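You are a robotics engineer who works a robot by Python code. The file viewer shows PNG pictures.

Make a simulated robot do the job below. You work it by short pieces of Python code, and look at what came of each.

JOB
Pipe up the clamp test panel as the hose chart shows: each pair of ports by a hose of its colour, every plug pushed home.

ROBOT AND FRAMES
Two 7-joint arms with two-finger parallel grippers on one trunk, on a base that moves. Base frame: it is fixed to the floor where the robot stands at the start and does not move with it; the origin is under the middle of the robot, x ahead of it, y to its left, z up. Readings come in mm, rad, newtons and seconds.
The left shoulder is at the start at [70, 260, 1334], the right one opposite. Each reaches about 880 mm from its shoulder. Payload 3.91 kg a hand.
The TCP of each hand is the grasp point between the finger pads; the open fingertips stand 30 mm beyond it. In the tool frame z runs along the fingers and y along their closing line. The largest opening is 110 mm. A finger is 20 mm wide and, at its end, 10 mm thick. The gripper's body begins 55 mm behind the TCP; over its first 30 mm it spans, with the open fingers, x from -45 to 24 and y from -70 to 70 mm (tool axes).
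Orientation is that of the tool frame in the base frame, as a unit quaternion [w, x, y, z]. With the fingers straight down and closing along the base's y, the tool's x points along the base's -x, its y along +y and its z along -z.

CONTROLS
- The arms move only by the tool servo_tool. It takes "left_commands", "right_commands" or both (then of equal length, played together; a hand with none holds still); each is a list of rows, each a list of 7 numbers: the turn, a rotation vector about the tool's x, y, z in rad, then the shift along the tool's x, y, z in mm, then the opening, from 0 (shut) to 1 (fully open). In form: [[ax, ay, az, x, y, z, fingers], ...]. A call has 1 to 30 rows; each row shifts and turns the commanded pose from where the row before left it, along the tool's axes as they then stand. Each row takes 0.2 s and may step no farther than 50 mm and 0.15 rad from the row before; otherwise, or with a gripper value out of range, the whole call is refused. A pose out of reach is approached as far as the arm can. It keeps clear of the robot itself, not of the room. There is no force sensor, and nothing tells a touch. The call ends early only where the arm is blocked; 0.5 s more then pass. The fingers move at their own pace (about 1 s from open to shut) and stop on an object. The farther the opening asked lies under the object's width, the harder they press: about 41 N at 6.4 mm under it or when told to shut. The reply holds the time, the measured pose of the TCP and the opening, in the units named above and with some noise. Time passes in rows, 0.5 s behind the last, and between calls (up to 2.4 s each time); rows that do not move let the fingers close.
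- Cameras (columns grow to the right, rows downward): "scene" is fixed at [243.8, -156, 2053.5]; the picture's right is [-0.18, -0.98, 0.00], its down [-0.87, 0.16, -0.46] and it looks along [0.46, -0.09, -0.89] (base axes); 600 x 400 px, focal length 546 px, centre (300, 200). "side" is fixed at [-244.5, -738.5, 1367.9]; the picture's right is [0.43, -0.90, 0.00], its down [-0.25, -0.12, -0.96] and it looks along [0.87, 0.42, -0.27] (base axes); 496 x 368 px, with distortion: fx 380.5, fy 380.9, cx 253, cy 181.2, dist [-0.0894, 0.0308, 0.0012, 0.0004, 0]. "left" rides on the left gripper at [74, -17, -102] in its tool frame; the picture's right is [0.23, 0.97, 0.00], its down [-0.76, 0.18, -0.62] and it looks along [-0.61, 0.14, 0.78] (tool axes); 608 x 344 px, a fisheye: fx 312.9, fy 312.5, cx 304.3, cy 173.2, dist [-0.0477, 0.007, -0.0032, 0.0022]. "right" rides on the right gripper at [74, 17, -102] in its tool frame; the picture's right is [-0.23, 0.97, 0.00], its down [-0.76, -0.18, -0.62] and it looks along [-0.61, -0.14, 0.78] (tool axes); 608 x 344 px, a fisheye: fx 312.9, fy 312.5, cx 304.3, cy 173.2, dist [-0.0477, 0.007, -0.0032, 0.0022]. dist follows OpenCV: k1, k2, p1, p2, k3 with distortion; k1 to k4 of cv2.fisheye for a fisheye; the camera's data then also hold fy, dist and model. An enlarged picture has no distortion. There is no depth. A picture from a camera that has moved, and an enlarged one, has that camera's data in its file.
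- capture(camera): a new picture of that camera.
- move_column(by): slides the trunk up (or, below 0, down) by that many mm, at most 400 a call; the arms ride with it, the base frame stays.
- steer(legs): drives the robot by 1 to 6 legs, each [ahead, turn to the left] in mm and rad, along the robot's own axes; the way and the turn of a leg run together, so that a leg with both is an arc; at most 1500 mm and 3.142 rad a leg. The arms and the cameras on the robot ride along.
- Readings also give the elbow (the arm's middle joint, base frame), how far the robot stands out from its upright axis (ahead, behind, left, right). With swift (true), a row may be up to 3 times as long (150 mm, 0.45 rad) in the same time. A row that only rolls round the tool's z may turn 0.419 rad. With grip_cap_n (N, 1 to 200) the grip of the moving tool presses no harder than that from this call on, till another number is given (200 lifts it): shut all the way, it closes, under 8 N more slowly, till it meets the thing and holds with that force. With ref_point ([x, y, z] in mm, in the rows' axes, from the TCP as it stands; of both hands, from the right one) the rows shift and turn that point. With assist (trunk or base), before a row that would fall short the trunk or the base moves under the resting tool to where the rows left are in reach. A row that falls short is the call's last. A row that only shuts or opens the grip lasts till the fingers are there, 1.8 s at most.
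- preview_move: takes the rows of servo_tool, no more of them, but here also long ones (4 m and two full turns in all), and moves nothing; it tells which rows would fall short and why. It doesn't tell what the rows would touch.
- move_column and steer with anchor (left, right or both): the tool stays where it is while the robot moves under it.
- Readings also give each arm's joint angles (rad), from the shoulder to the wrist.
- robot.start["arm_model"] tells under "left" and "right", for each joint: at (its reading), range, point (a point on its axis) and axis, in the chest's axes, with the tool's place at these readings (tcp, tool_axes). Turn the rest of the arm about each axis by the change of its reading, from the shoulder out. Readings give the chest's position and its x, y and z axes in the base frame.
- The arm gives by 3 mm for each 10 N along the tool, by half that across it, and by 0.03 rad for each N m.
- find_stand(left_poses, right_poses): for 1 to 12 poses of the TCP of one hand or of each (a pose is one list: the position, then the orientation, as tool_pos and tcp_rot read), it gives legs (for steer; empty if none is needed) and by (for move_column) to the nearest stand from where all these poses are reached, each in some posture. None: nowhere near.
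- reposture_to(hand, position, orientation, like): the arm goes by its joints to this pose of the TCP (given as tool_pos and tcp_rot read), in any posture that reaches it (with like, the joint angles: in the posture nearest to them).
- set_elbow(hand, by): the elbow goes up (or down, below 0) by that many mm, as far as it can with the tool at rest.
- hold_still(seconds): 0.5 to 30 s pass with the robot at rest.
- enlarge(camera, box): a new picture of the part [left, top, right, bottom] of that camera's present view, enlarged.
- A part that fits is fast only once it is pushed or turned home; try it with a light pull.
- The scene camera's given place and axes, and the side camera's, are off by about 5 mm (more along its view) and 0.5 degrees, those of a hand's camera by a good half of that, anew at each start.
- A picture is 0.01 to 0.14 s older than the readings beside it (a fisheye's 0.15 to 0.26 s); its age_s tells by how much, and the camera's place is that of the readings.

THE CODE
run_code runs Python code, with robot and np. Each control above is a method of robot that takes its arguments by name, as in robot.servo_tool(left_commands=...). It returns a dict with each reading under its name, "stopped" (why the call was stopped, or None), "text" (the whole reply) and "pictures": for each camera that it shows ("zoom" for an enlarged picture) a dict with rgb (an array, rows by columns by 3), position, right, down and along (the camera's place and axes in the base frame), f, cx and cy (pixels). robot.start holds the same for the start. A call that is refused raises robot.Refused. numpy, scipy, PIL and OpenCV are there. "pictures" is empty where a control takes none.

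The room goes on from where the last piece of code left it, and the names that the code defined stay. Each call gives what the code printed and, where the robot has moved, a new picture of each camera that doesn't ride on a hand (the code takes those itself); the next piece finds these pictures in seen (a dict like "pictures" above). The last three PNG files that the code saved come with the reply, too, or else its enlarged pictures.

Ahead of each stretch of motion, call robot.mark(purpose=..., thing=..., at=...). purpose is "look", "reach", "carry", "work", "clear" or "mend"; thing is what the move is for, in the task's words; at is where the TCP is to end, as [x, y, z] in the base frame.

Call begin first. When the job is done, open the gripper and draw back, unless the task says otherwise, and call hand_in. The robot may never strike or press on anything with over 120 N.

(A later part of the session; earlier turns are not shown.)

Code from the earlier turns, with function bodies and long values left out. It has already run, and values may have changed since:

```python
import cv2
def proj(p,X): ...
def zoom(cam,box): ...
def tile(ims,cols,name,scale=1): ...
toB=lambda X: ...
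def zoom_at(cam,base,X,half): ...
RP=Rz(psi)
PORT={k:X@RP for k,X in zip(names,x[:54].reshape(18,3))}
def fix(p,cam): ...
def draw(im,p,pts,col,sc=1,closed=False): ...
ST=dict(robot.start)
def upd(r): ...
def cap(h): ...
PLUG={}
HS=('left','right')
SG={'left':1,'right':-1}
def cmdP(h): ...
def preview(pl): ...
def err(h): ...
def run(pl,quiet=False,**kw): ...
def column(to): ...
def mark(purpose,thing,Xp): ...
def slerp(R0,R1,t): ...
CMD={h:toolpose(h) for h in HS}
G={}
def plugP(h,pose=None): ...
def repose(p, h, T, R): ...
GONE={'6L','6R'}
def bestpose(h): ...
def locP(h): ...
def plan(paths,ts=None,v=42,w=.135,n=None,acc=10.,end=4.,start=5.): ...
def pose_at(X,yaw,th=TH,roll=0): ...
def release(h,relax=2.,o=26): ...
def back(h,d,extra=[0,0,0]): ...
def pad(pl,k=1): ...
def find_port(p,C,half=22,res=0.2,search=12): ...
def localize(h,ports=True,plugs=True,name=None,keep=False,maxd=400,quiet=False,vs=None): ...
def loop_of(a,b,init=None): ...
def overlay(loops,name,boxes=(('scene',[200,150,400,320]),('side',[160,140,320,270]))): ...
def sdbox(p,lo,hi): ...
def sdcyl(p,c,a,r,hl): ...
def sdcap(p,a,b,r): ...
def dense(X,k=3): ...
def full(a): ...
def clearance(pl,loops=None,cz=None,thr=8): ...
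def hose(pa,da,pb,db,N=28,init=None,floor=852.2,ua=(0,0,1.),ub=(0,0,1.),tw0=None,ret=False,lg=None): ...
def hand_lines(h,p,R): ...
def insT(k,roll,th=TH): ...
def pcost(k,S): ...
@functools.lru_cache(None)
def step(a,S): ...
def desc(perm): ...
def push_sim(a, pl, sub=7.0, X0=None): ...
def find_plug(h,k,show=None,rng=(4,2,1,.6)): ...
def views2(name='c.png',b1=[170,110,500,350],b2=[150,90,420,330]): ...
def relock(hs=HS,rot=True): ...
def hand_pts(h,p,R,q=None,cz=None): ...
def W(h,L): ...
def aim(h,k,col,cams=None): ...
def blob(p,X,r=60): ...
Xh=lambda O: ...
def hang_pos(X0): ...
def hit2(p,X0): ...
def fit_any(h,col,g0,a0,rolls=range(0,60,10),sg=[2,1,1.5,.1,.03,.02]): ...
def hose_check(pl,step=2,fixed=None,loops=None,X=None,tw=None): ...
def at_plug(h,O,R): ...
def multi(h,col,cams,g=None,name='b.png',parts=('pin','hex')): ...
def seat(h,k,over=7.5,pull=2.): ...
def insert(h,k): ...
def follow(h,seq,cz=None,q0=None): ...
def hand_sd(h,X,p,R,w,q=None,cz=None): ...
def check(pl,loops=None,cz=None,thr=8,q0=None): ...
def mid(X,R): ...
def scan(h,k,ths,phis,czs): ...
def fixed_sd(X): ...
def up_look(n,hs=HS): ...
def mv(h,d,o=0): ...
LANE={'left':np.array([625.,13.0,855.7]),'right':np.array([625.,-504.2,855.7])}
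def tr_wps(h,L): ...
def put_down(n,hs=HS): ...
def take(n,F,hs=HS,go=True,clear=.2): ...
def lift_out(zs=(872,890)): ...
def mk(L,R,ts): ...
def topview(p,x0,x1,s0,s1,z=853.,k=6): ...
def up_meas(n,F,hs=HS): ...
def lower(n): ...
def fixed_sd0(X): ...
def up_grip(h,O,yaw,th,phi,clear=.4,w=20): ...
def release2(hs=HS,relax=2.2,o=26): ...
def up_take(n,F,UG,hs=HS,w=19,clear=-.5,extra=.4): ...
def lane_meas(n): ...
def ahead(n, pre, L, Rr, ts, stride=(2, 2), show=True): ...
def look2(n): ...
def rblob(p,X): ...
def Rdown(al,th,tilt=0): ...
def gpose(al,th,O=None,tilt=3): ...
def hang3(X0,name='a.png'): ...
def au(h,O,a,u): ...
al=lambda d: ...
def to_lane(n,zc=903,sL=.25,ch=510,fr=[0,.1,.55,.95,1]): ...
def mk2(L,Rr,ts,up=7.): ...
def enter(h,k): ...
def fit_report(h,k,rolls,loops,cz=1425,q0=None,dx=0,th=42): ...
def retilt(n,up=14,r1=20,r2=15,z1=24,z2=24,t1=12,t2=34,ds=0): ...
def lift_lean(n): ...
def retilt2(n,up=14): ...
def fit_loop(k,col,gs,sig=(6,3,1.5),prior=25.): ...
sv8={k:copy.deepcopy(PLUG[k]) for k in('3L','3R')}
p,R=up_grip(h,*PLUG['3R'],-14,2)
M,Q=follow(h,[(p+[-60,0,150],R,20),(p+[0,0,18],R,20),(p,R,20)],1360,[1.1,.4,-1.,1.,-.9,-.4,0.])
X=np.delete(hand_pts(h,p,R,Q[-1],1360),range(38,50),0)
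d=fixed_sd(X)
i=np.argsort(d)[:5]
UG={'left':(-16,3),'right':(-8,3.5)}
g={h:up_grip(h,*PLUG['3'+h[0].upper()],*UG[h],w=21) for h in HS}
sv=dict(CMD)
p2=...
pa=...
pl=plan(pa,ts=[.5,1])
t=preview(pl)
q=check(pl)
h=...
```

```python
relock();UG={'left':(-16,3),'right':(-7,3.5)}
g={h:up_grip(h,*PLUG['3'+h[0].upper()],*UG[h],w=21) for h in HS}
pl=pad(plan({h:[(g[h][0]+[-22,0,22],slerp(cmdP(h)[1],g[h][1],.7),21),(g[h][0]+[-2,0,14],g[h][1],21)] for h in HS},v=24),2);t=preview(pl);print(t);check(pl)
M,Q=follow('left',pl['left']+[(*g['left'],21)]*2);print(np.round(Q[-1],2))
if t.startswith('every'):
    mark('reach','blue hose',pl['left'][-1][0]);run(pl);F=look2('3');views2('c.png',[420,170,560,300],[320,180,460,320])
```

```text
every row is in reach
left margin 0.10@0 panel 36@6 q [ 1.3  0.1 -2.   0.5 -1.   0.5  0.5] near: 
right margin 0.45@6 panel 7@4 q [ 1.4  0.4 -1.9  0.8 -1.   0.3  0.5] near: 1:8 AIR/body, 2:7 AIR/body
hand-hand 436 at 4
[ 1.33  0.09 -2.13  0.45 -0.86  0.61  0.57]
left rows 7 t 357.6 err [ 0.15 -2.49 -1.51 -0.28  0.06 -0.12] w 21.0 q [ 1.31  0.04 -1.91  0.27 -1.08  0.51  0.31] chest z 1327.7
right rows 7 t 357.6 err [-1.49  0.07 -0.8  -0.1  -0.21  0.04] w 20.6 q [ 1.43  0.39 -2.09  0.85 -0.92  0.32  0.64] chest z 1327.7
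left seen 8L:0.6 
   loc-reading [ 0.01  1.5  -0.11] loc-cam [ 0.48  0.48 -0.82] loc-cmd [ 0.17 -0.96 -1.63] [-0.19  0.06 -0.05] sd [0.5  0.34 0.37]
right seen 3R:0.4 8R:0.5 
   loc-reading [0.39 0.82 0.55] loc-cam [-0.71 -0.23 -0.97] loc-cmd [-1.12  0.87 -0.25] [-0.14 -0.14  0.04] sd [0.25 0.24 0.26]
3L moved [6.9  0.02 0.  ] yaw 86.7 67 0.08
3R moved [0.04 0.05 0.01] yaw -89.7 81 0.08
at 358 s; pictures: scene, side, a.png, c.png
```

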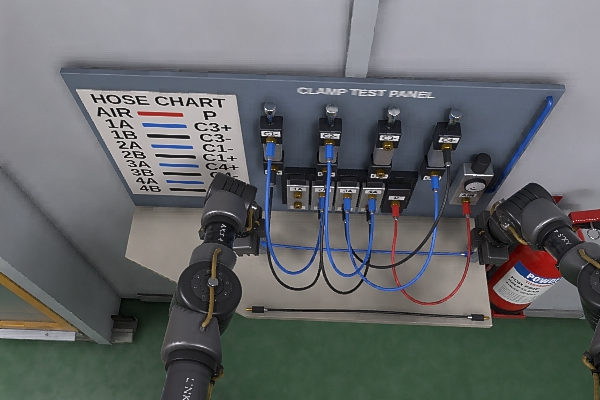

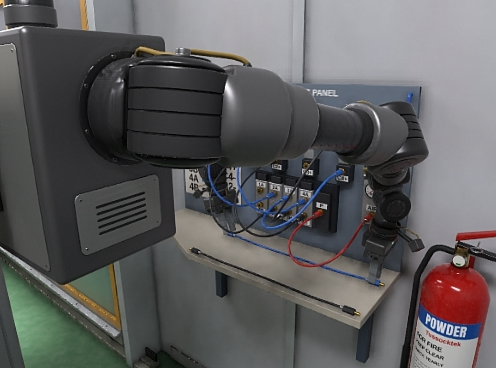

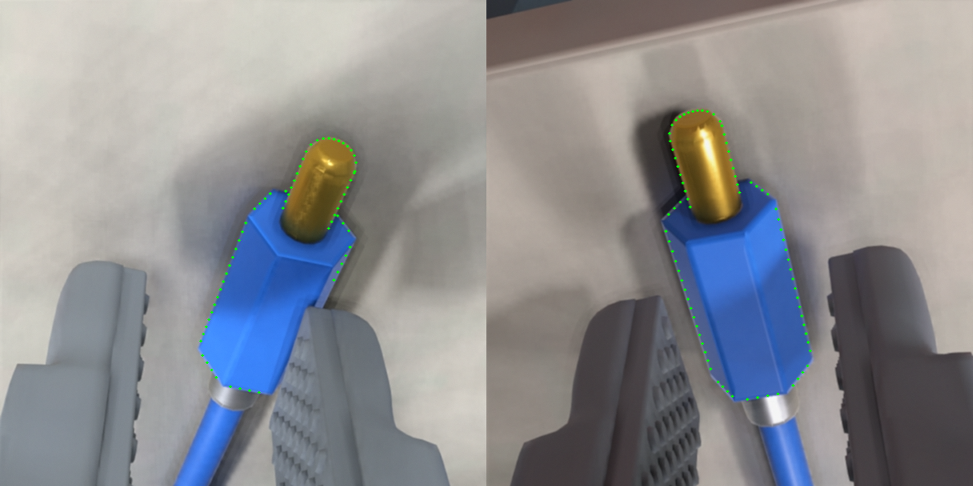

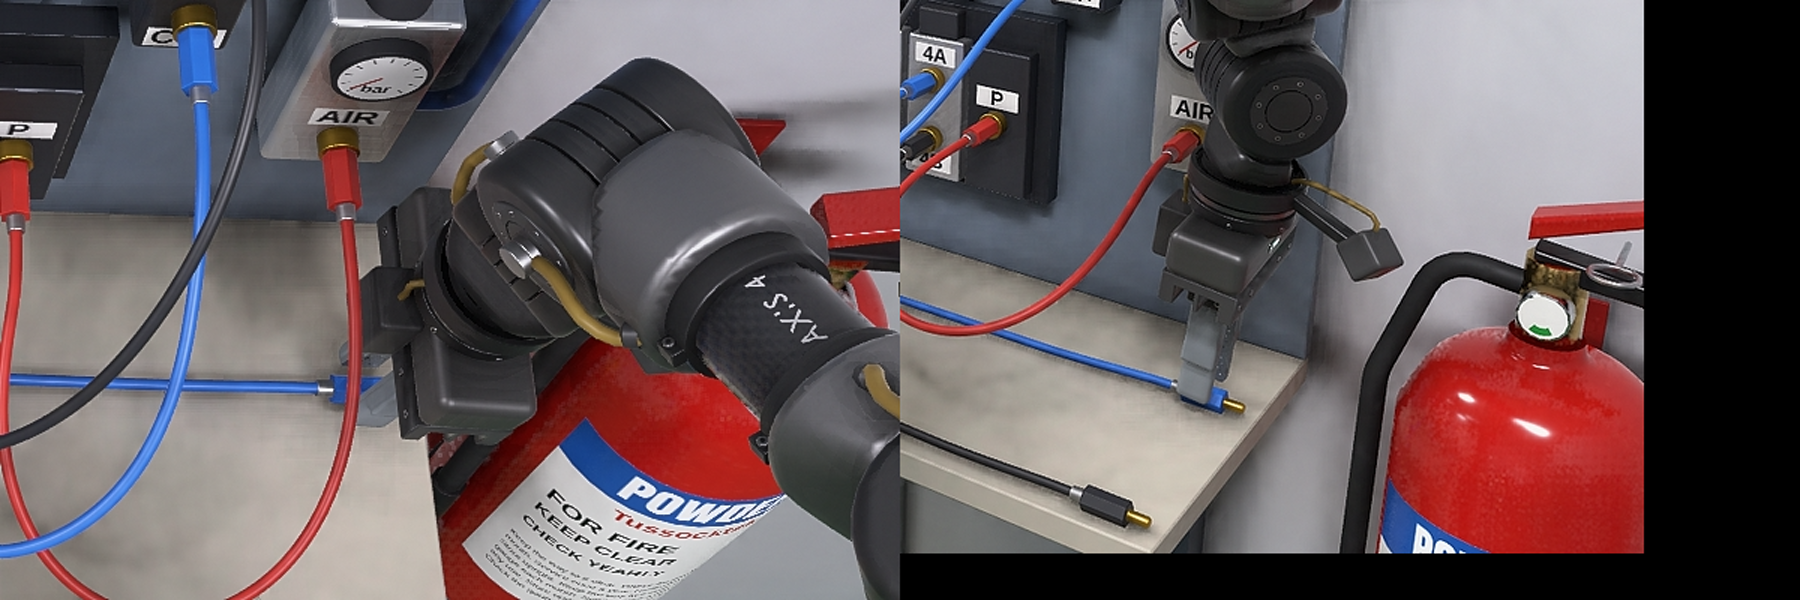

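```python
PLUG['3L']=F['left'][0]
r=upd(robot.move_column(by=-45.,anchor='both'));print(r['stopped'],[ST[h+'_joint angles'] for h in HS],[np.round(err(h),1) for h in HS])
F=look2('3');relock();UG={'left':(-16,3.5),'right':(-7,3.5)}
ug={h:up_grip(h,*F[h][0],*UG[h],clear=.6,w=21) for h in HS}
pl=pad(plan({h:[(ug[h][0]+[0,0,11],ug[h][1],21),(*ug[h],21)] for h in HS},n=5,ts=[.5,1]),2);t=preview(pl);print(t);q=check(pl);print(q['left'][3])
if t.startswith('every') and q['left'][3]>.45:
    mark('reach','blue hose',ug['left'][0]);run(pl)
    for h in HS: localize(h);print('   plug in tool',np.round((F[h][0][0]-locP(h)[0])@locP(h)[1],1))
    if all(locP(h)[0][2]-ug[h][0][2]<2.3 for h in HS):
        run({h:[mv(h,[0,0,-.5],0)]*2 for h in HS});up_meas('3',F)
```

```text
None [[1.356, 0.005, -1.587, 0.086, -1.295, 0.278, 0.03], [1.517, 0.433, -2.058, 0.965, -0.986, 0.298, 0.661]] [array([ 0.7, -1.2, -1.6, -0. ,  0. , -0.1]), array([-1. , -0.1,  0.6, -0.1, -0.2, -0.1])]
left seen 3L:0.7 8L:1.2 
   loc-reading [0.13 1.36 0.44] loc-cam [ 0.31  1.96 -0.07] loc-cmd [ 0.9   0.08 -1.19] [-0.12 -0.06 -0.11] sd [0.26 0.28 0.26]
right seen 3R:0.3 8R:0.4 
   loc-reading [ 0.21  0.54 -0.15] loc-cam [ 0.32 -0.67 -0.57] loc-cmd [-0.85  0.46  0.46] [ 0.04 -0.15  0.02] sd [0.25 0.24 0.26]
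3L moved [-0.13  0.09  0.  ] yaw 86.8 67 0.08
3R moved [0.07 0.11 0.01] yaw -89.8 81 0.07
every row is in reach
left margin 0.22@0 panel 30@3 q [ 1.4  0.1 -2.   0.5 -1.   0.5  0.5] near: 
right margin 0.42@6 panel 7@0 q [ 1.5  0.4 -2.   0.9 -1.   0.3  0.6] near: 
hand-hand 433 at 4
0.5333562989517036
left rows 7 t 361.1 err [-0.15 -1.98 -0.51  0.13  0.14  0.26] w 21.0 q [ 1.37  0.06 -1.87  0.3  -1.15  0.48  0.26] chest z 1282.8
right rows 7 t 361.1 err [-1.13  0.06  0.8  -0.19 -0.13  0.4 ] w 20.6 q [ 1.49  0.41 -2.07  0.91 -0.97  0.31  0.64] chest z 1282.8
left seen 3L:0.5 8L:1.2 
   loc-reading [-1.36  1.47  1.12] loc-cam [ 1.06  2.24 -0.94] loc-cmd [-1.53 -0.52  0.61] [0.1  0.16 0.2 ] sd [0.25 0.28 0.25]
   plug in tool [15.2  1.5 24.3]
right seen 3R:0.2 8R:0.2 
   loc-reading [ 0.83  0.2  -0.64] loc-cam [0.14 0.02 0.56] loc-cmd [-0.29  0.32  0.16] [-0.04 -0.17  0.36] sd [0.25 0.23 0.24]
   plug in tool [13.7 -0.2 24.9]
left rows 2 t 361.9 err [-0.61 -1.7  -0.03  0.29  0.15  0.27] w 14.0 q [ 1.37  0.06 -1.87  0.3  -1.15  0.49  0.26] chest z 1282.2
right rows 2 t 361.9 err [-1.36 -1.23  0.2  -0.18 -0.11  0.08] w 14.2 q [ 1.49  0.41 -2.07  0.91 -0.97  0.31  0.64] chest z 1282.2
left roll 0 plug in tool [14.51  -0.204 24.139] axis [ 0.961 -0.009 -0.276] rms 0.1 sd [0.431 0.116 0.506 0.056 0.009 0.007]
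   lifted by [-2.6 -0.6 -0.2]
right roll -15 plug in tool [13.665 -0.159 24.863] axis [ 0.995 -0.003 -0.104] rms 0.05 sd [0.298 0.211 0.474 0.052 0.011 0.008]
   lifted by [-0.7 -0.2  0. ]
at 362 s; pictures: scene, side, a.png
```

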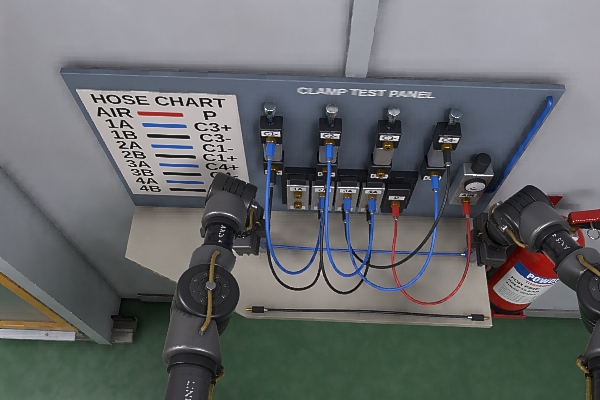

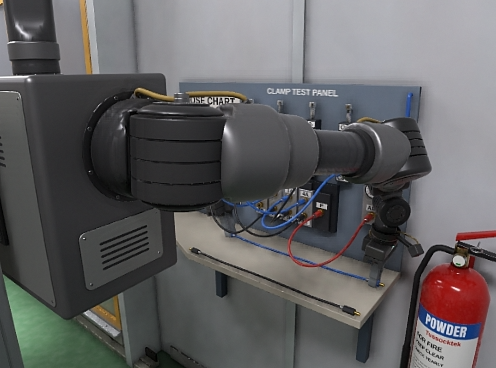

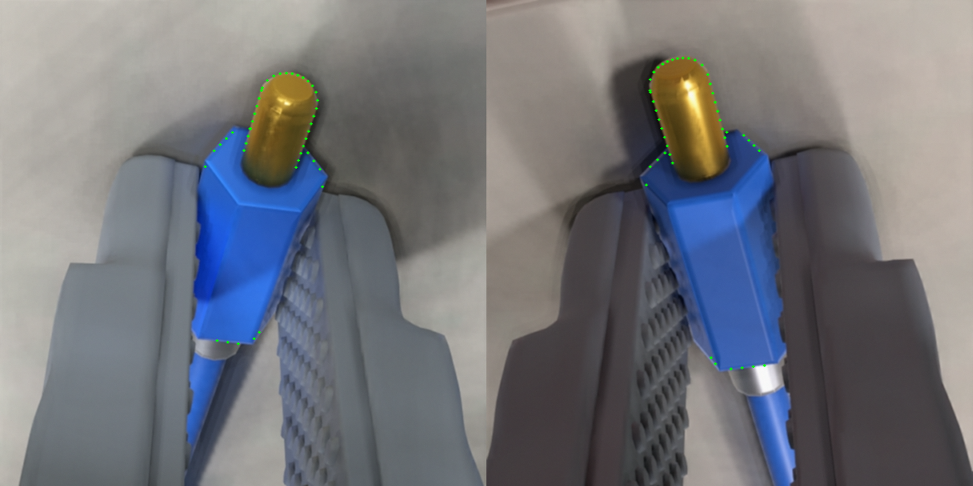

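```python
import inspect
from PIL import Image
a=robot.enlarge(camera='scene',box=[150,80,480,300])['pictures']['zoom']['rgb'];Image.fromarray(a).save('a.png')
b=robot.enlarge(camera='side',box=[150,100,400,290])['pictures']['zoom']['rgb'];Image.fromarray(b).save('b.png')
```

```text
at 362 s; pictures: a.png, b.png
```

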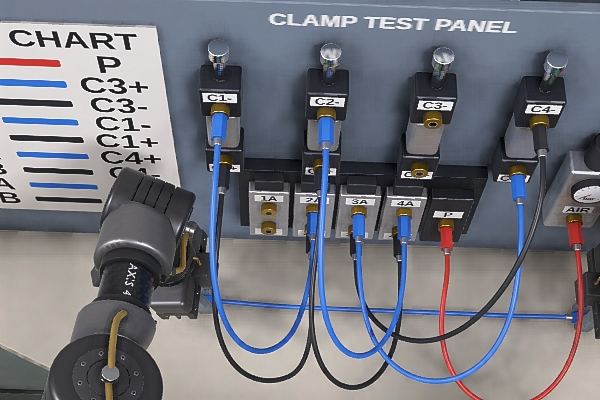

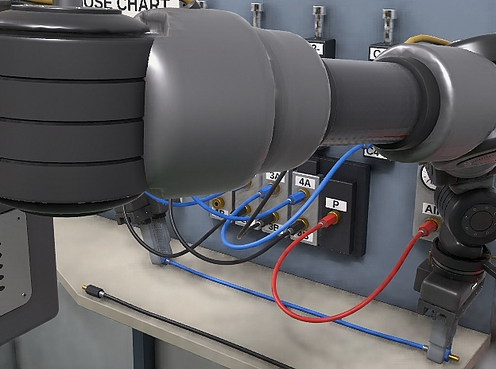

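```python
LANE0={h:LANE[h].copy() for h in HS}
for h in HS: LANE[h][0]=653.
relock()
print([ (np.round(plugP(h,cmdP(h))[0],1),np.round(plugP(h,cmdP(h))[1],3)) for h in HS])
pl=pad(plan(to_lane('3',zc=890,ch=512),v=26,acc=6,start=3),2)
for i in range(len(pl['left'])):
    a,b=[plugP(h,pl[h][i])[0] for h in HS];print(i,np.round(a,1),np.round(b,1),round(np.linalg.norm(a-b),1))
check(pl);print(preview(pl))
_=hose_check(pl)
```

```text
[(array([780.4,  13.2, 855.6]), array([0.043, 0.999, 0.001])), (array([ 775.6, -503.4,  855.7]), array([ 0.011, -1.   , -0.015]))]
0 [780.3  12.9 860.9] [ 775.5 -503.1  861. ] 516.0
1 [779.5  12.2 871.4] [ 774.7 -502.4  871.2] 514.6
2 [767.5  11.5 880.4] [ 763.5 -501.7  880.3] 513.2
3 [747.4  11.1 885.7] [ 744.1 -501.4  885.7] 512.5
4 [723.7  10.8 889.4] [ 721.1 -501.2  889.4] 512.1
5 [699.6  10.8 889.6] [ 697.7 -501.3  889.5] 512.1
6 [678.1  11.1 886.4] [ 676.9 -501.8  886.3] 512.9
7 [662.4  11.5 881.2] [ 661.9 -502.4  881.1] 514.0
8 [655.5  12.  872.5] [ 655.3 -503.   872.4] 515.0
9 [653.   12.3 866.7] [ 653.  -503.3  866.7] 515.6
10 [653.   12.3 866.7] [ 653.  -503.3  866.7] 515.6
11 [653.   12.3 866.7] [ 653.  -503.3  866.7] 515.6
left margin 0.32@2 panel 30@0 q [ 1.4  0.6 -1.8  1.5 -1.   0.   0.9] near: 
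right margin 0.39@5 panel 6@1 q [ 1.5  0.7 -1.9  1.6 -1.1 -0.1  0.9] near: 2:5 AIR/body, 3:3 AIR/body, 4:1 AIR/body, 5:1 AIR/body, 6:3 AIR/body
hand-hand 433 at 4
every row is in reach
1: ch444 z851 tw-0.1 hand80 2B:95 | 3: ch442 z852 tw-0.1 hand80 2B:78 | 5: ch442 z854 tw-0.1 hand80 2B:64 | 7: ch443 z851 tw-0.1 hand80 AIR:62 | 9: ch445 z851 tw-0.1 hand80 AIR:69 | 11: ch445 z851 tw-0.1 hand80 AIR:69
at 362 s; pictures: scene, side
```

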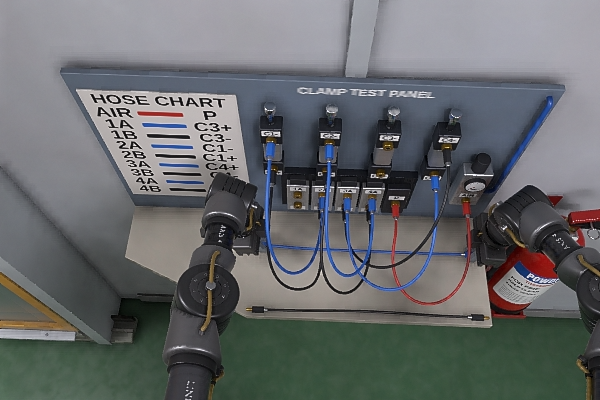

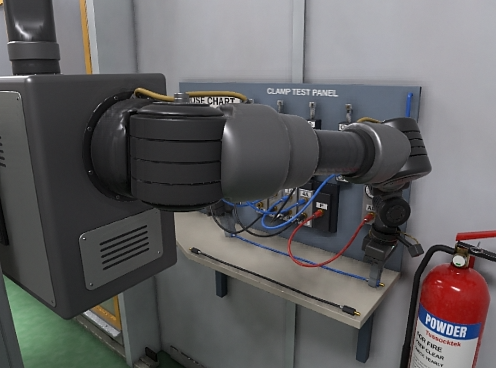

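```python
pa=to_lane('3',zc=880,ch=513.5)
# lower first lift and shift the middle of the way a few mm to the right
for h in HS:
    P=pa[h]
    P[0]=(P[0][0]+[0,0,-7],P[0][1],0)
    P[1]=(P[1][0]+[0,-1,0],P[1][1],0)
    P[2]=(P[2][0]+[0,-5,-2],P[2][1],0)
    P[3]=(P[3][0]+[0,-1.5,1],P[3][1],0)
pl=pad(plan(pa,v=26,acc=6,start=3),2)
for i in range(len(pl['left'])):
    a,b=[plugP(h,pl[h][i])[0] for h in HS];print(i,np.round(a,1),np.round(b,1),round(np.linalg.norm(a-b),1))
check(pl);t=preview(pl);print(t)
```

```text
0 [780.   12.6 861.2] [ 775.3 -502.7  861.2] 515.3
1 [773.5  11.6 869.1] [ 769.2 -502.7  869. ] 514.3
2 [757.3  10.7 873. ] [ 753.6 -503.7  873. ] 514.4
3 [735.3   8.3 876.4] [ 732.4 -505.7  876.4] 513.9
4 [710.4   6.5 878. ] [ 708.4 -507.   878. ] 513.5
5 [687.3   7.8 876.6] [ 686.  -506.4  876.6] 514.2
6 [669.9   9.8 873.8] [ 669.2 -505.3  873.8] 515.1
7 [658.4  11.3 870.4] [ 658.1 -504.3  870.4] 515.6
8 [653.   12.3 866.7] [ 653.  -503.3  866.7] 515.6
9 [653.   12.3 866.7] [ 653.  -503.3  866.7] 515.6
10 [653.   12.3 866.7] [ 653.  -503.3  866.7] 515.6
left margin 0.31@2 panel 31@0 q [ 1.4  0.6 -1.8  1.5 -1.   0.   0.9] near: 
right margin 0.40@5 panel 6@1 q [ 1.5  0.7 -1.9  1.6 -1.1 -0.1  0.9] near: 2:7 AIR/body, 3:7 AIR/body
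hand-hand 434 at 4
every row is in reach
at 362 s; pictures: scene, side
```

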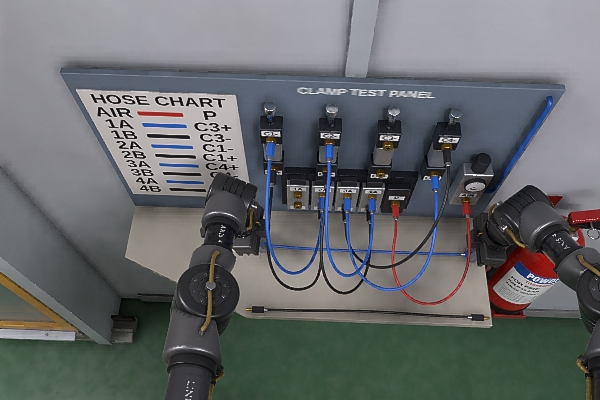

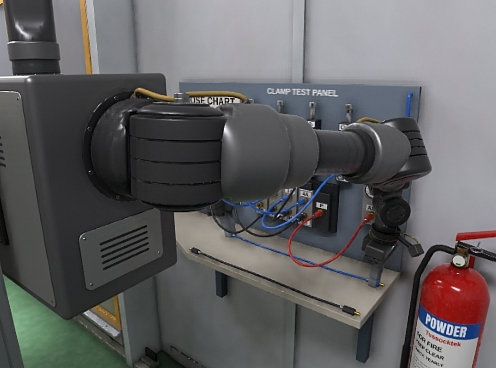

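```python
pa['left'][1]=(pa['left'][1][0]+[0,-1.5,0],pa['left'][1][1],0)
pa['left'][2]=(pa['left'][2][0]+[0,-2,0],pa['left'][2][1],0)
pa['left'][3]=(pa['left'][3][0]+[0,-1,0],pa['left'][3][1],0)
pl=pad(plan(pa,v=26,acc=6,start=3),2)
print([round(np.linalg.norm(plugP('left',a)[0]-plugP('right',b)[0]),1) for a,b in zip(pl['left'],pl['right'])])
t=preview(pl);print(t)
if t.startswith('every'):
    mark('carry','blue hose',pl['left'][-1][0]);run(pl)
    lane_meas('3');views2()
```

```text
[np.float64(515.4), np.float64(513.6), np.float64(512.7), np.float64(511.8), np.float64(511.5), np.float64(512.4), np.float64(513.8), np.float64(514.9), np.float64(515.6), np.float64(515.6), np.float64(515.6)]
every row is in reach
left rows 11 t 364.2 err [ 0.96 -2.01  0.2   0.25  0.43 -0.3 ] w 14.0 q [ 1.24  0.56 -1.46  1.46 -1.23 -0.12  0.77] chest z 1286.3
right rows 11 t 364.2 err [ 2.08  0.63 -2.05  0.07  0.19 -0.01] w 14.2 q [ 1.51  0.71 -1.96  1.61 -1.01 -0.04  0.93] chest z 1286.3
left seen 8L:0.6 
   loc-reading [0.01 1.89 0.34] loc-cam [-0.26  0.8  -1.28] loc-cmd [ 0.95 -0.15  0.54] [ 0.19  0.47 -0.29] sd [0.26 0.38 0.41]
left roll 0 plug in tool [14.485 -0.146 24.276] axis [ 0.96  -0.009 -0.279] rms 0.08 sd [0.429 0.111 0.504 0.053 0.009 0.007]
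left [array([654.05,  12.1 , 867.17]), array([0.  , 1.  , 0.01])]
right seen 8R:0.1 
   loc-reading [-0.29  0.42  0.6 ] loc-cam [ 0.23  0.16 -0.46] loc-cmd [ 1.77  1.09 -1.44] [0.16 0.23 0.09] sd [0.24 0.33 0.43]
right roll -30 plug in tool [12.004 -0.513 25.13 ] axis [ 0.994 -0.012 -0.112] rms 0.06 sd [0.345 0.413 0.484 0.088 0.013 0.017]
right [array([ 655.15, -500.53,  865.17]), array([ 0.01, -1.  , -0.01])]
at 364 s; pictures: scene, side, a.png, c.png
```

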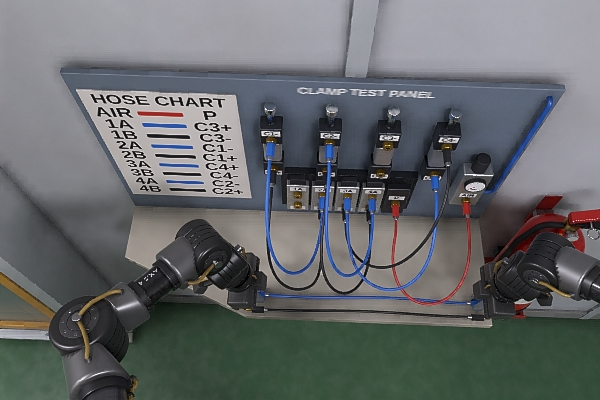

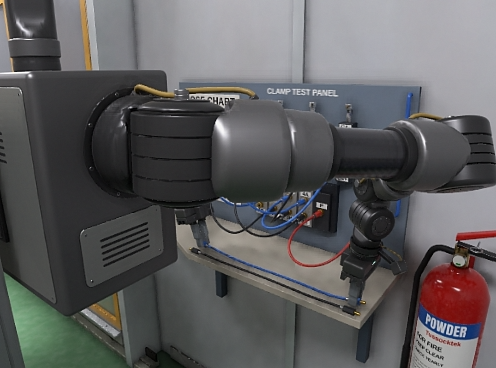

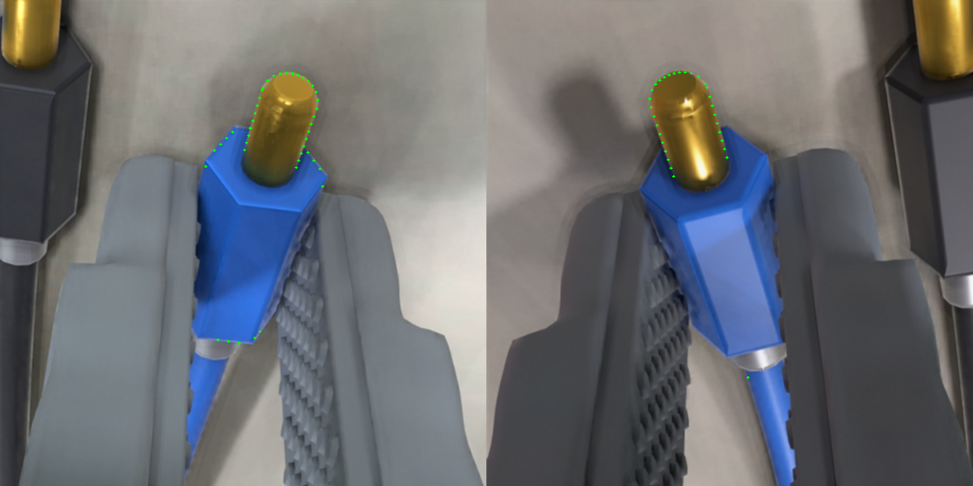

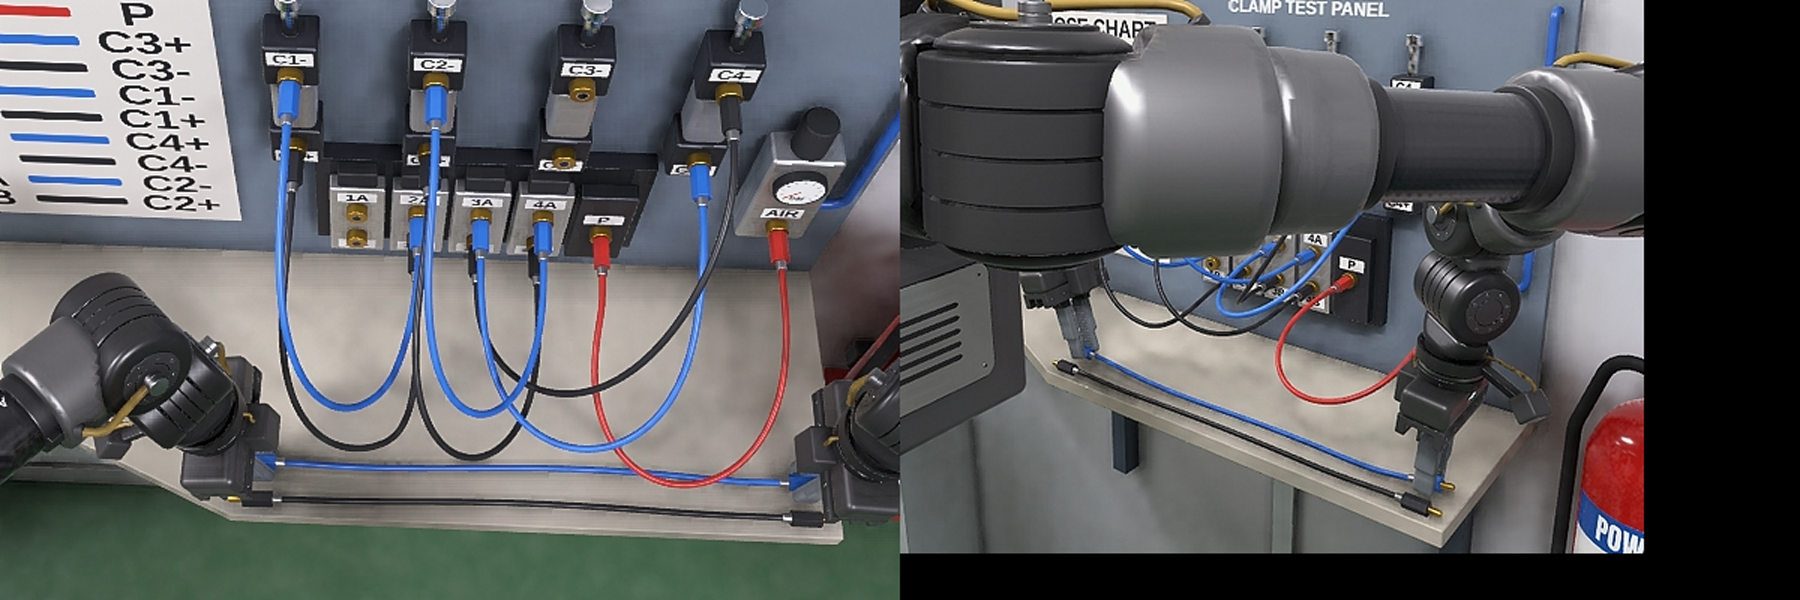

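```python
G['right']=(np.array([13.0,-.35,25.0]),G['right'][1])
lower('3')
print({h:np.round(plugP(h,locP(h))[0],1) for h in HS})
```

```text
left rows 3 t 364.9 err [ 0.37 -2.15 -0.72  0.1   0.39 -0.46] w 14.0 q [ 1.22  0.55 -1.47  1.44 -1.21 -0.12  0.74] chest z 1287.2
right rows 3 t 364.9 err [ 0.59  1.5   2.24  0.41  0.07 -0.1 ] w 14.2 q [ 1.49  0.72 -1.96  1.61 -0.99 -0.05  0.92] chest z 1287.2
left [653.5  10.8 856.2]
right [ 652.9 -503.7  860.1]
{'left': array([653.5,  10.8, 856.2]), 'right': array([ 652.9, -503.7,  860.1])}
at 365 s; pictures: scene, side, 2153_zoom.png, 2155_zoom.png
```

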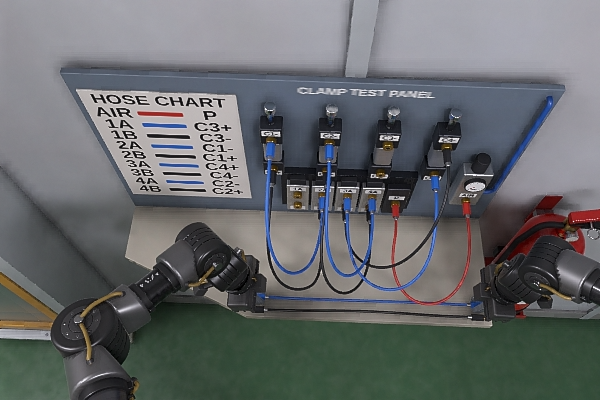

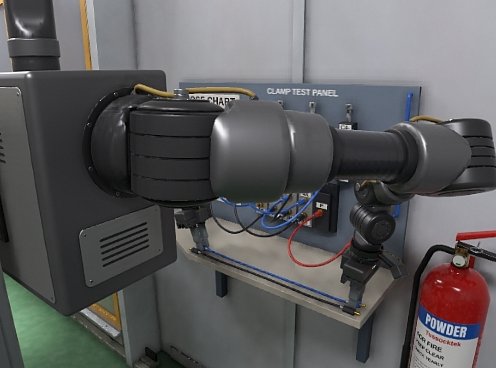

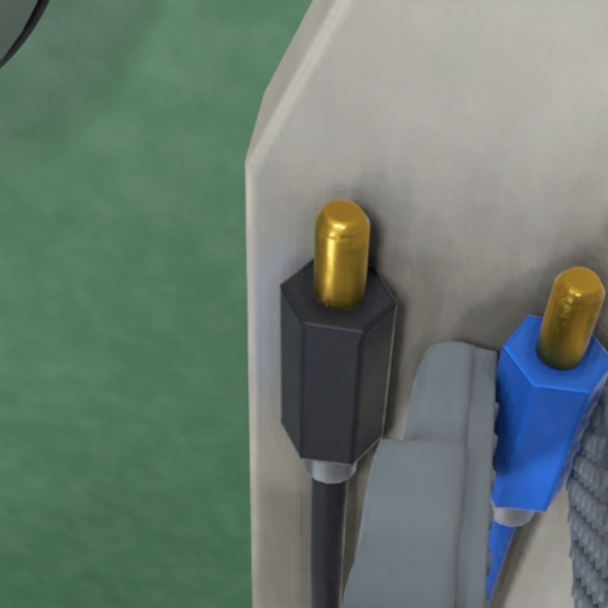

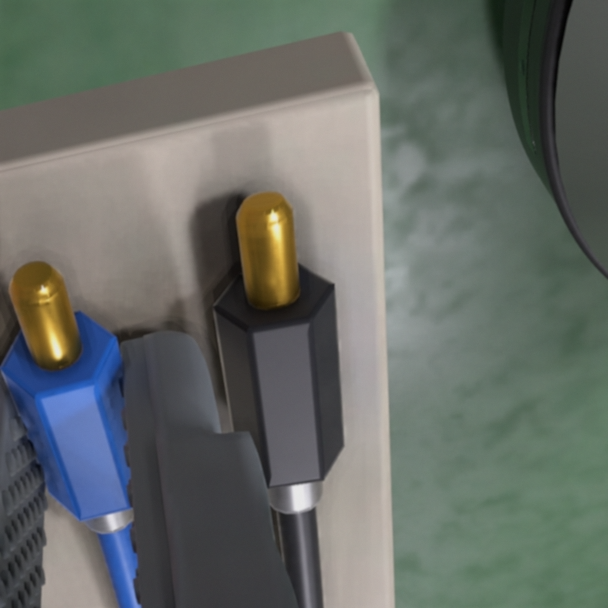

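```python
pl={'left':[mv('left',[0,1.2,0])]*2,'right':[mv('right',[0,0,-2.8])]*2}
run(pl)
for h in HS: localize(h);print(h,np.round(plugP(h,locP(h))[0],1))
```

```text
left rows 2 t 365.4 err [ 0.04 -0.77 -0.99 -0.13  0.21  0.14] w 14.0 q [ 1.22  0.56 -1.46  1.44 -1.21 -0.12  0.75] chest z 1286.5
right rows 2 t 365.4 err [ 0.56  1.67  4.85  0.56  0.08 -0.01] w 14.2 q [ 1.49  0.72 -1.96  1.6  -0.99 -0.04  0.92] chest z 1286.5
left seen 8L:0.4 
   loc-reading [ 0.97 -0.36  0.89] loc-cam [ 0.44  1.74 -1.45] loc-cmd [ 1.02 -1.13 -0.1 ] [-0.14  0.19  0.13] sd [0.26 0.4  0.4 ]
left [653.5  13.3 855.5]
right seen 8R:0.3 
   loc-reading [0.57 0.1  0.2 ] loc-cam [ 0.99 -0.35 -0.27] loc-cmd [1.16 1.7  5.04] [0.42 0.01 0.07] sd [0.24 0.34 0.43]
right [ 652.9 -503.7  859.8]
at 365 s; pictures: scene, side, 2159_zoom.png, 2161_zoom.png
```

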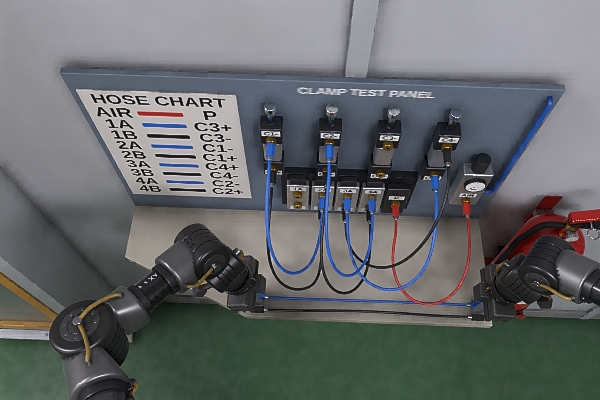

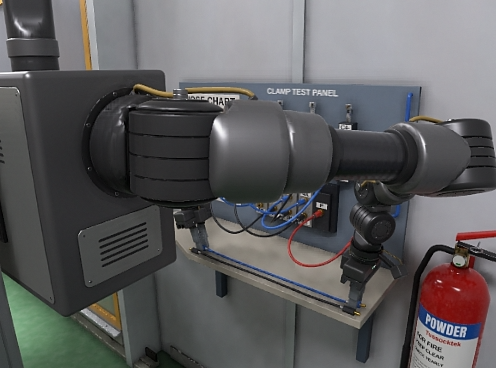

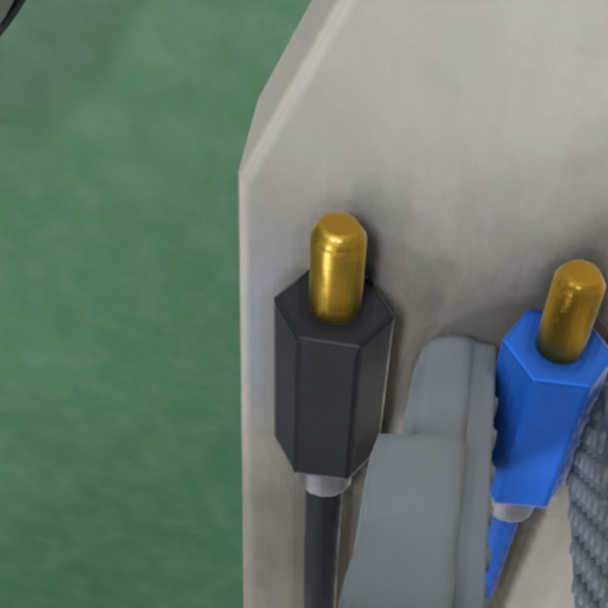

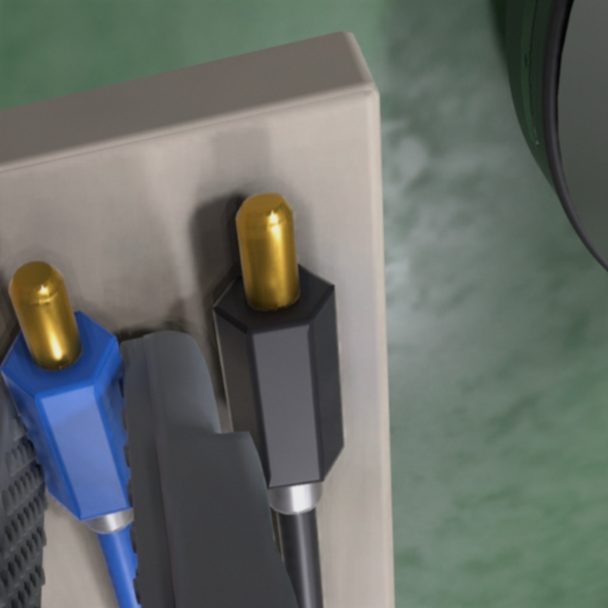

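```python
bs=cap('side');bc=cap('scene');br=cap('right')
X=toB(np.array([653,-495,865.]))
z1=zoom_at('side',bs,X,22);z2=zoom_at('side',bs,toB(np.array([653,-540,950.])),60);z3=zoom_at('scene',bc,toB(np.array([653,-540,920.])),60)
tile([z1['rgb'],z2['rgb'],z3['rgb'],br['rgb']],2,'a.png',1.2)
print(ST['text'] if 'text' in ST else ST.keys())
print(np.round(cmdP('right')[0],1),np.round(locP('right')[0],1))
```

```text
time: 0.0
left_tool_pos: [317.0, 4.6, 1398.2]
left_tcp_rot: [0.0, 0.0, 1.0, 0.0]
left_gripper_width: 110.2
left_joint angles: [2.747, 0.087, -1.81, 1.937, -0.855, 1.023, -2.608]
left_elbow: [222.4, 263.8, 1679.9]
right_tool_pos: [415.1, -502.6, 1407.5]
right_tcp_rot: [0.0, 0.001, 1.0, 0.0]
right_gripper_width: 110.2
right_joint angles: [-0.195, 2.56, 0.188, 1.588, -1.389, 0.958, 1.888]
right_elbow: [163.1, -462.5, 1641.3]
trunk travel left (down, up): [-844.0, 96.0]
robot x, y, heading: [-3.4, -0.6, -0.002]
stands out: [463.0, 284.0, 334.0, 572.0]
chest position: [0.7, 0.5, 1334.2]
chest axes: [[1.0, 0.0, -0.0001], [0.0, 1.0, 0.0002], [0.0001, -0.0002, 1.0]]
[ 649.8 -495.5  881.2] [ 651.  -494.   886.2]
at 365 s; pictures: a.png
```

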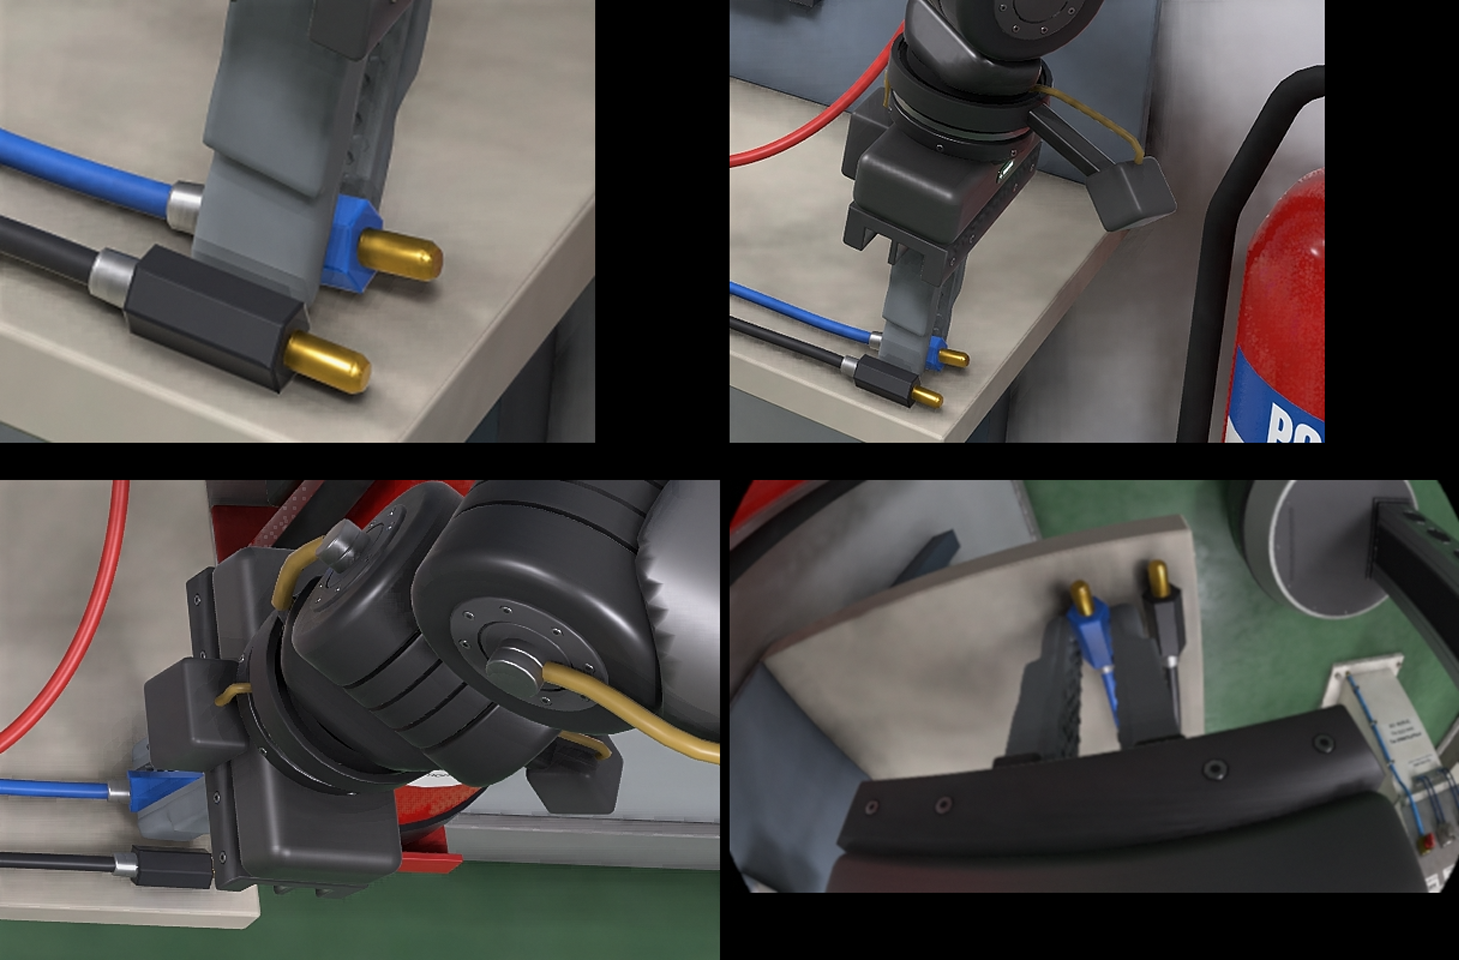

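```python
z1=zoom_at('side',bs,X,14);z1f=fix(z1,'side') if 'cam' in str(inspect.signature(fix)) else z1
im=z1['rgb'].copy();im=cv2.resize(im,None,fx=2,fy=2,interpolation=cv2.INTER_CUBIC)
for P_,c in [([624.6,-503.5,855.7],(0,255,0)),([624.6,-515.5,855.7],(0,255,0)),([652.9,-503.7,855.7],(0,255,0)),([652.9,-515.7,855.7],(0,255,0)),([652.9,-503.7,860],(255,0,0)),([652.9,-515.7,860],(255,0,0))]:
    u,v=proj(z1f,toB(np.array(P_)))[0];print(P_,round(2*u),round(2*v));cv2.circle(im,(int(2*u),int(2*v)),3,c,-1)
Image.fromarray(im).save('a.png')
```

```text
[624.6, -503.5, 855.7] 476 655
[624.6, -515.5, 855.7] 631 716
[652.9, -503.7, 855.7] 633 477
[652.9, -515.7, 855.7] 785 535
[652.9, -503.7, 860] 637 428
[652.9, -515.7, 860] 789 486
at 365 s; pictures: a.png
```

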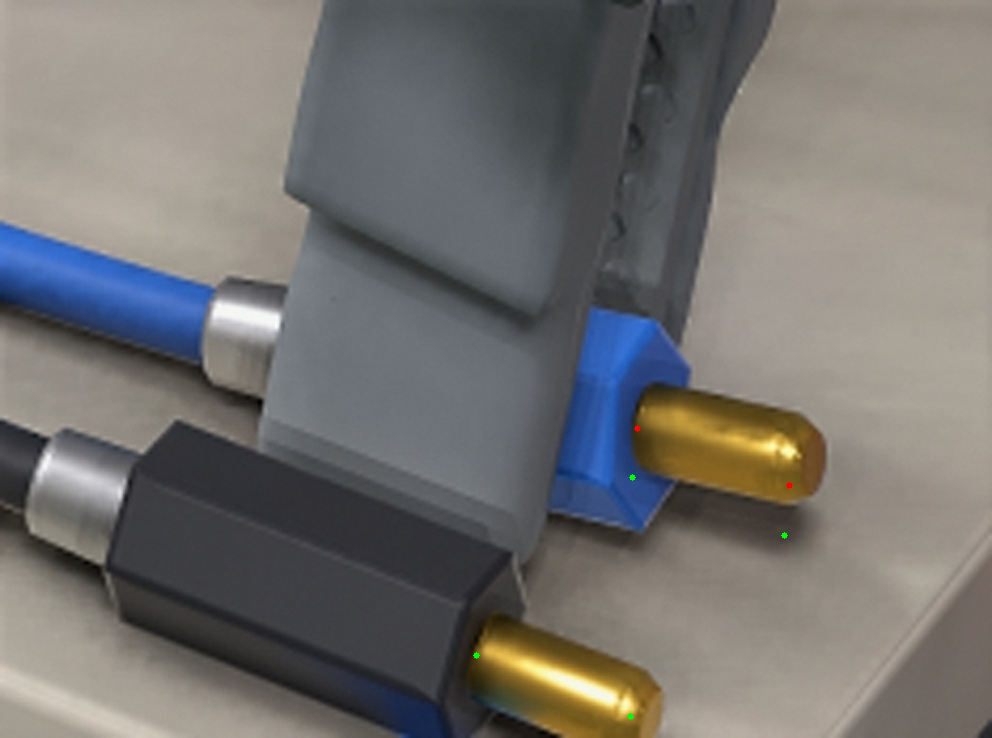

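```python
for h in HS:
    O,a=plugP(h,locP(h));O[2]=855.7;PLUG['3'+h[0].upper()]=[O,np.pi/2*SG[h]]
mark('clear','blue hose',cmdP('left')[0])
run({'left':[mv('left',[0,0,0],0),mv('left',[0,0,.8],20)],'right':[mv('right',[0,0,3.8],0),mv('right',[0,0,3.8],20)]})
G.clear()
for h in HS: localize(h)
F={h:find_plug(h,'3'+h[0].upper(),rng=(6,4,2,1,.6)) for h in HS};tile([F[h][1] for h in HS],2,'a.png',.8)
```

```text
left rows 2 t 366.5 err [ 0.97 -1.45 -1.2  -0.06  0.3   0.13] w 19.9 q [ 1.22  0.56 -1.46  1.45 -1.21 -0.12  0.75] chest z 1287.1
right rows 2 t 366.5 err [ 0.34  0.05 -0.98 -0.01  0.09  0.14] w 20.0 q [ 1.49  0.72 -1.97  1.61 -0.99 -0.06  0.92] chest z 1287.1
left seen 8L:3.3 
   loc-reading [2.63 1.91 0.26] loc-cam [ 2.39  0.45 -1.33] loc-cmd [ 3.6   0.43 -0.93] [-0.12  0.32  0.21] sd [0.44 0.46 0.41]
right seen  
   loc-reading [ 0.44  0.65 -0.07] loc-cam [-0.44 -0.65  0.07] loc-cmd [ 0.81  0.72 -1.05] [0.01 0.01 0.1 ] sd [0.7  0.7  0.45]
3L moved [ 1.7  -0.99  0.  ] yaw 90.4 62 0.06
3R moved [ 1.19 -1.3   0.01] yaw -90.0 65 0.06
at 366 s; pictures: scene, side, a.png
```

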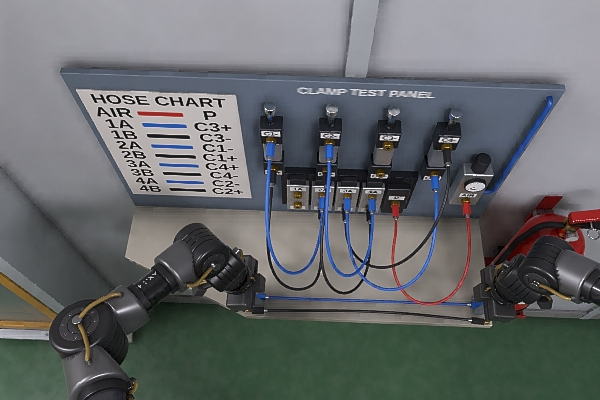

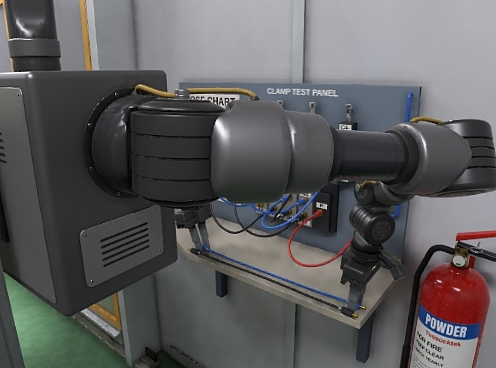

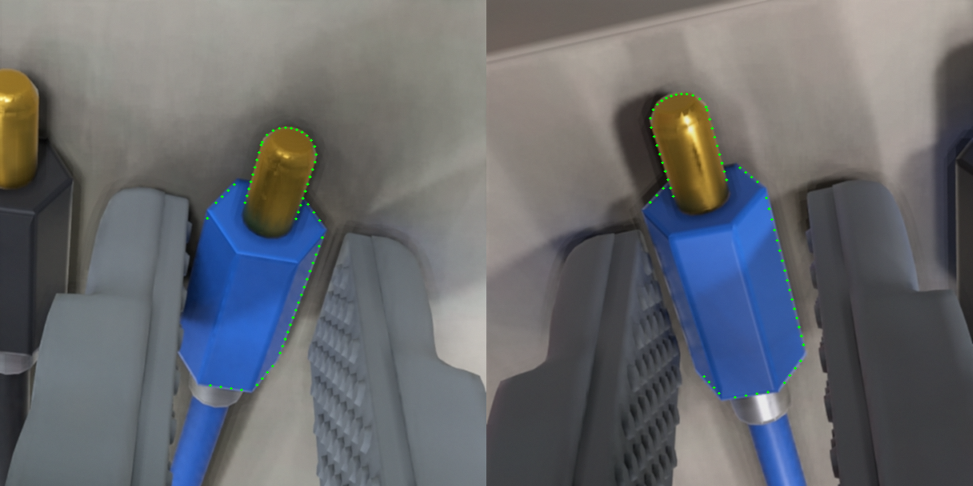

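```python
GONE.add('8L');GONE.add('8R')
ims=[]
for h in HS:
    localize(h);k='8'+h[0].upper();f=find_plug(h,k,rng=(8,6,4,2,1,.6));ims.append(f[1])
    b=cap(h);ims.append(zoom_at(h,b,toB(PLUG[k][0]+[8,0,0]),70)['rgb'])
tile(ims,2,'a.png',.8)
```

```text
left seen  
   loc-reading [0.12 0.73 0.79] loc-cam [-0.12 -0.73 -0.79] loc-cmd [ 1.07 -0.77 -0.39] [-0.17  0.37  0.17] sd [0.7  0.7  0.45]
8L moved [-3.24 -2.34  0.  ] yaw 92.1 70 0.05
right seen  
   loc-reading [ 0.44  0.65 -0.07] loc-cam [-0.44 -0.65  0.07] loc-cmd [ 0.81  0.72 -1.05] [0.01 0.01 0.1 ] sd [0.7  0.7  0.45]
8R moved [-8.6   0.14  0.  ] yaw -94.5 68 0.06
at 366 s; pictures: a.png
```

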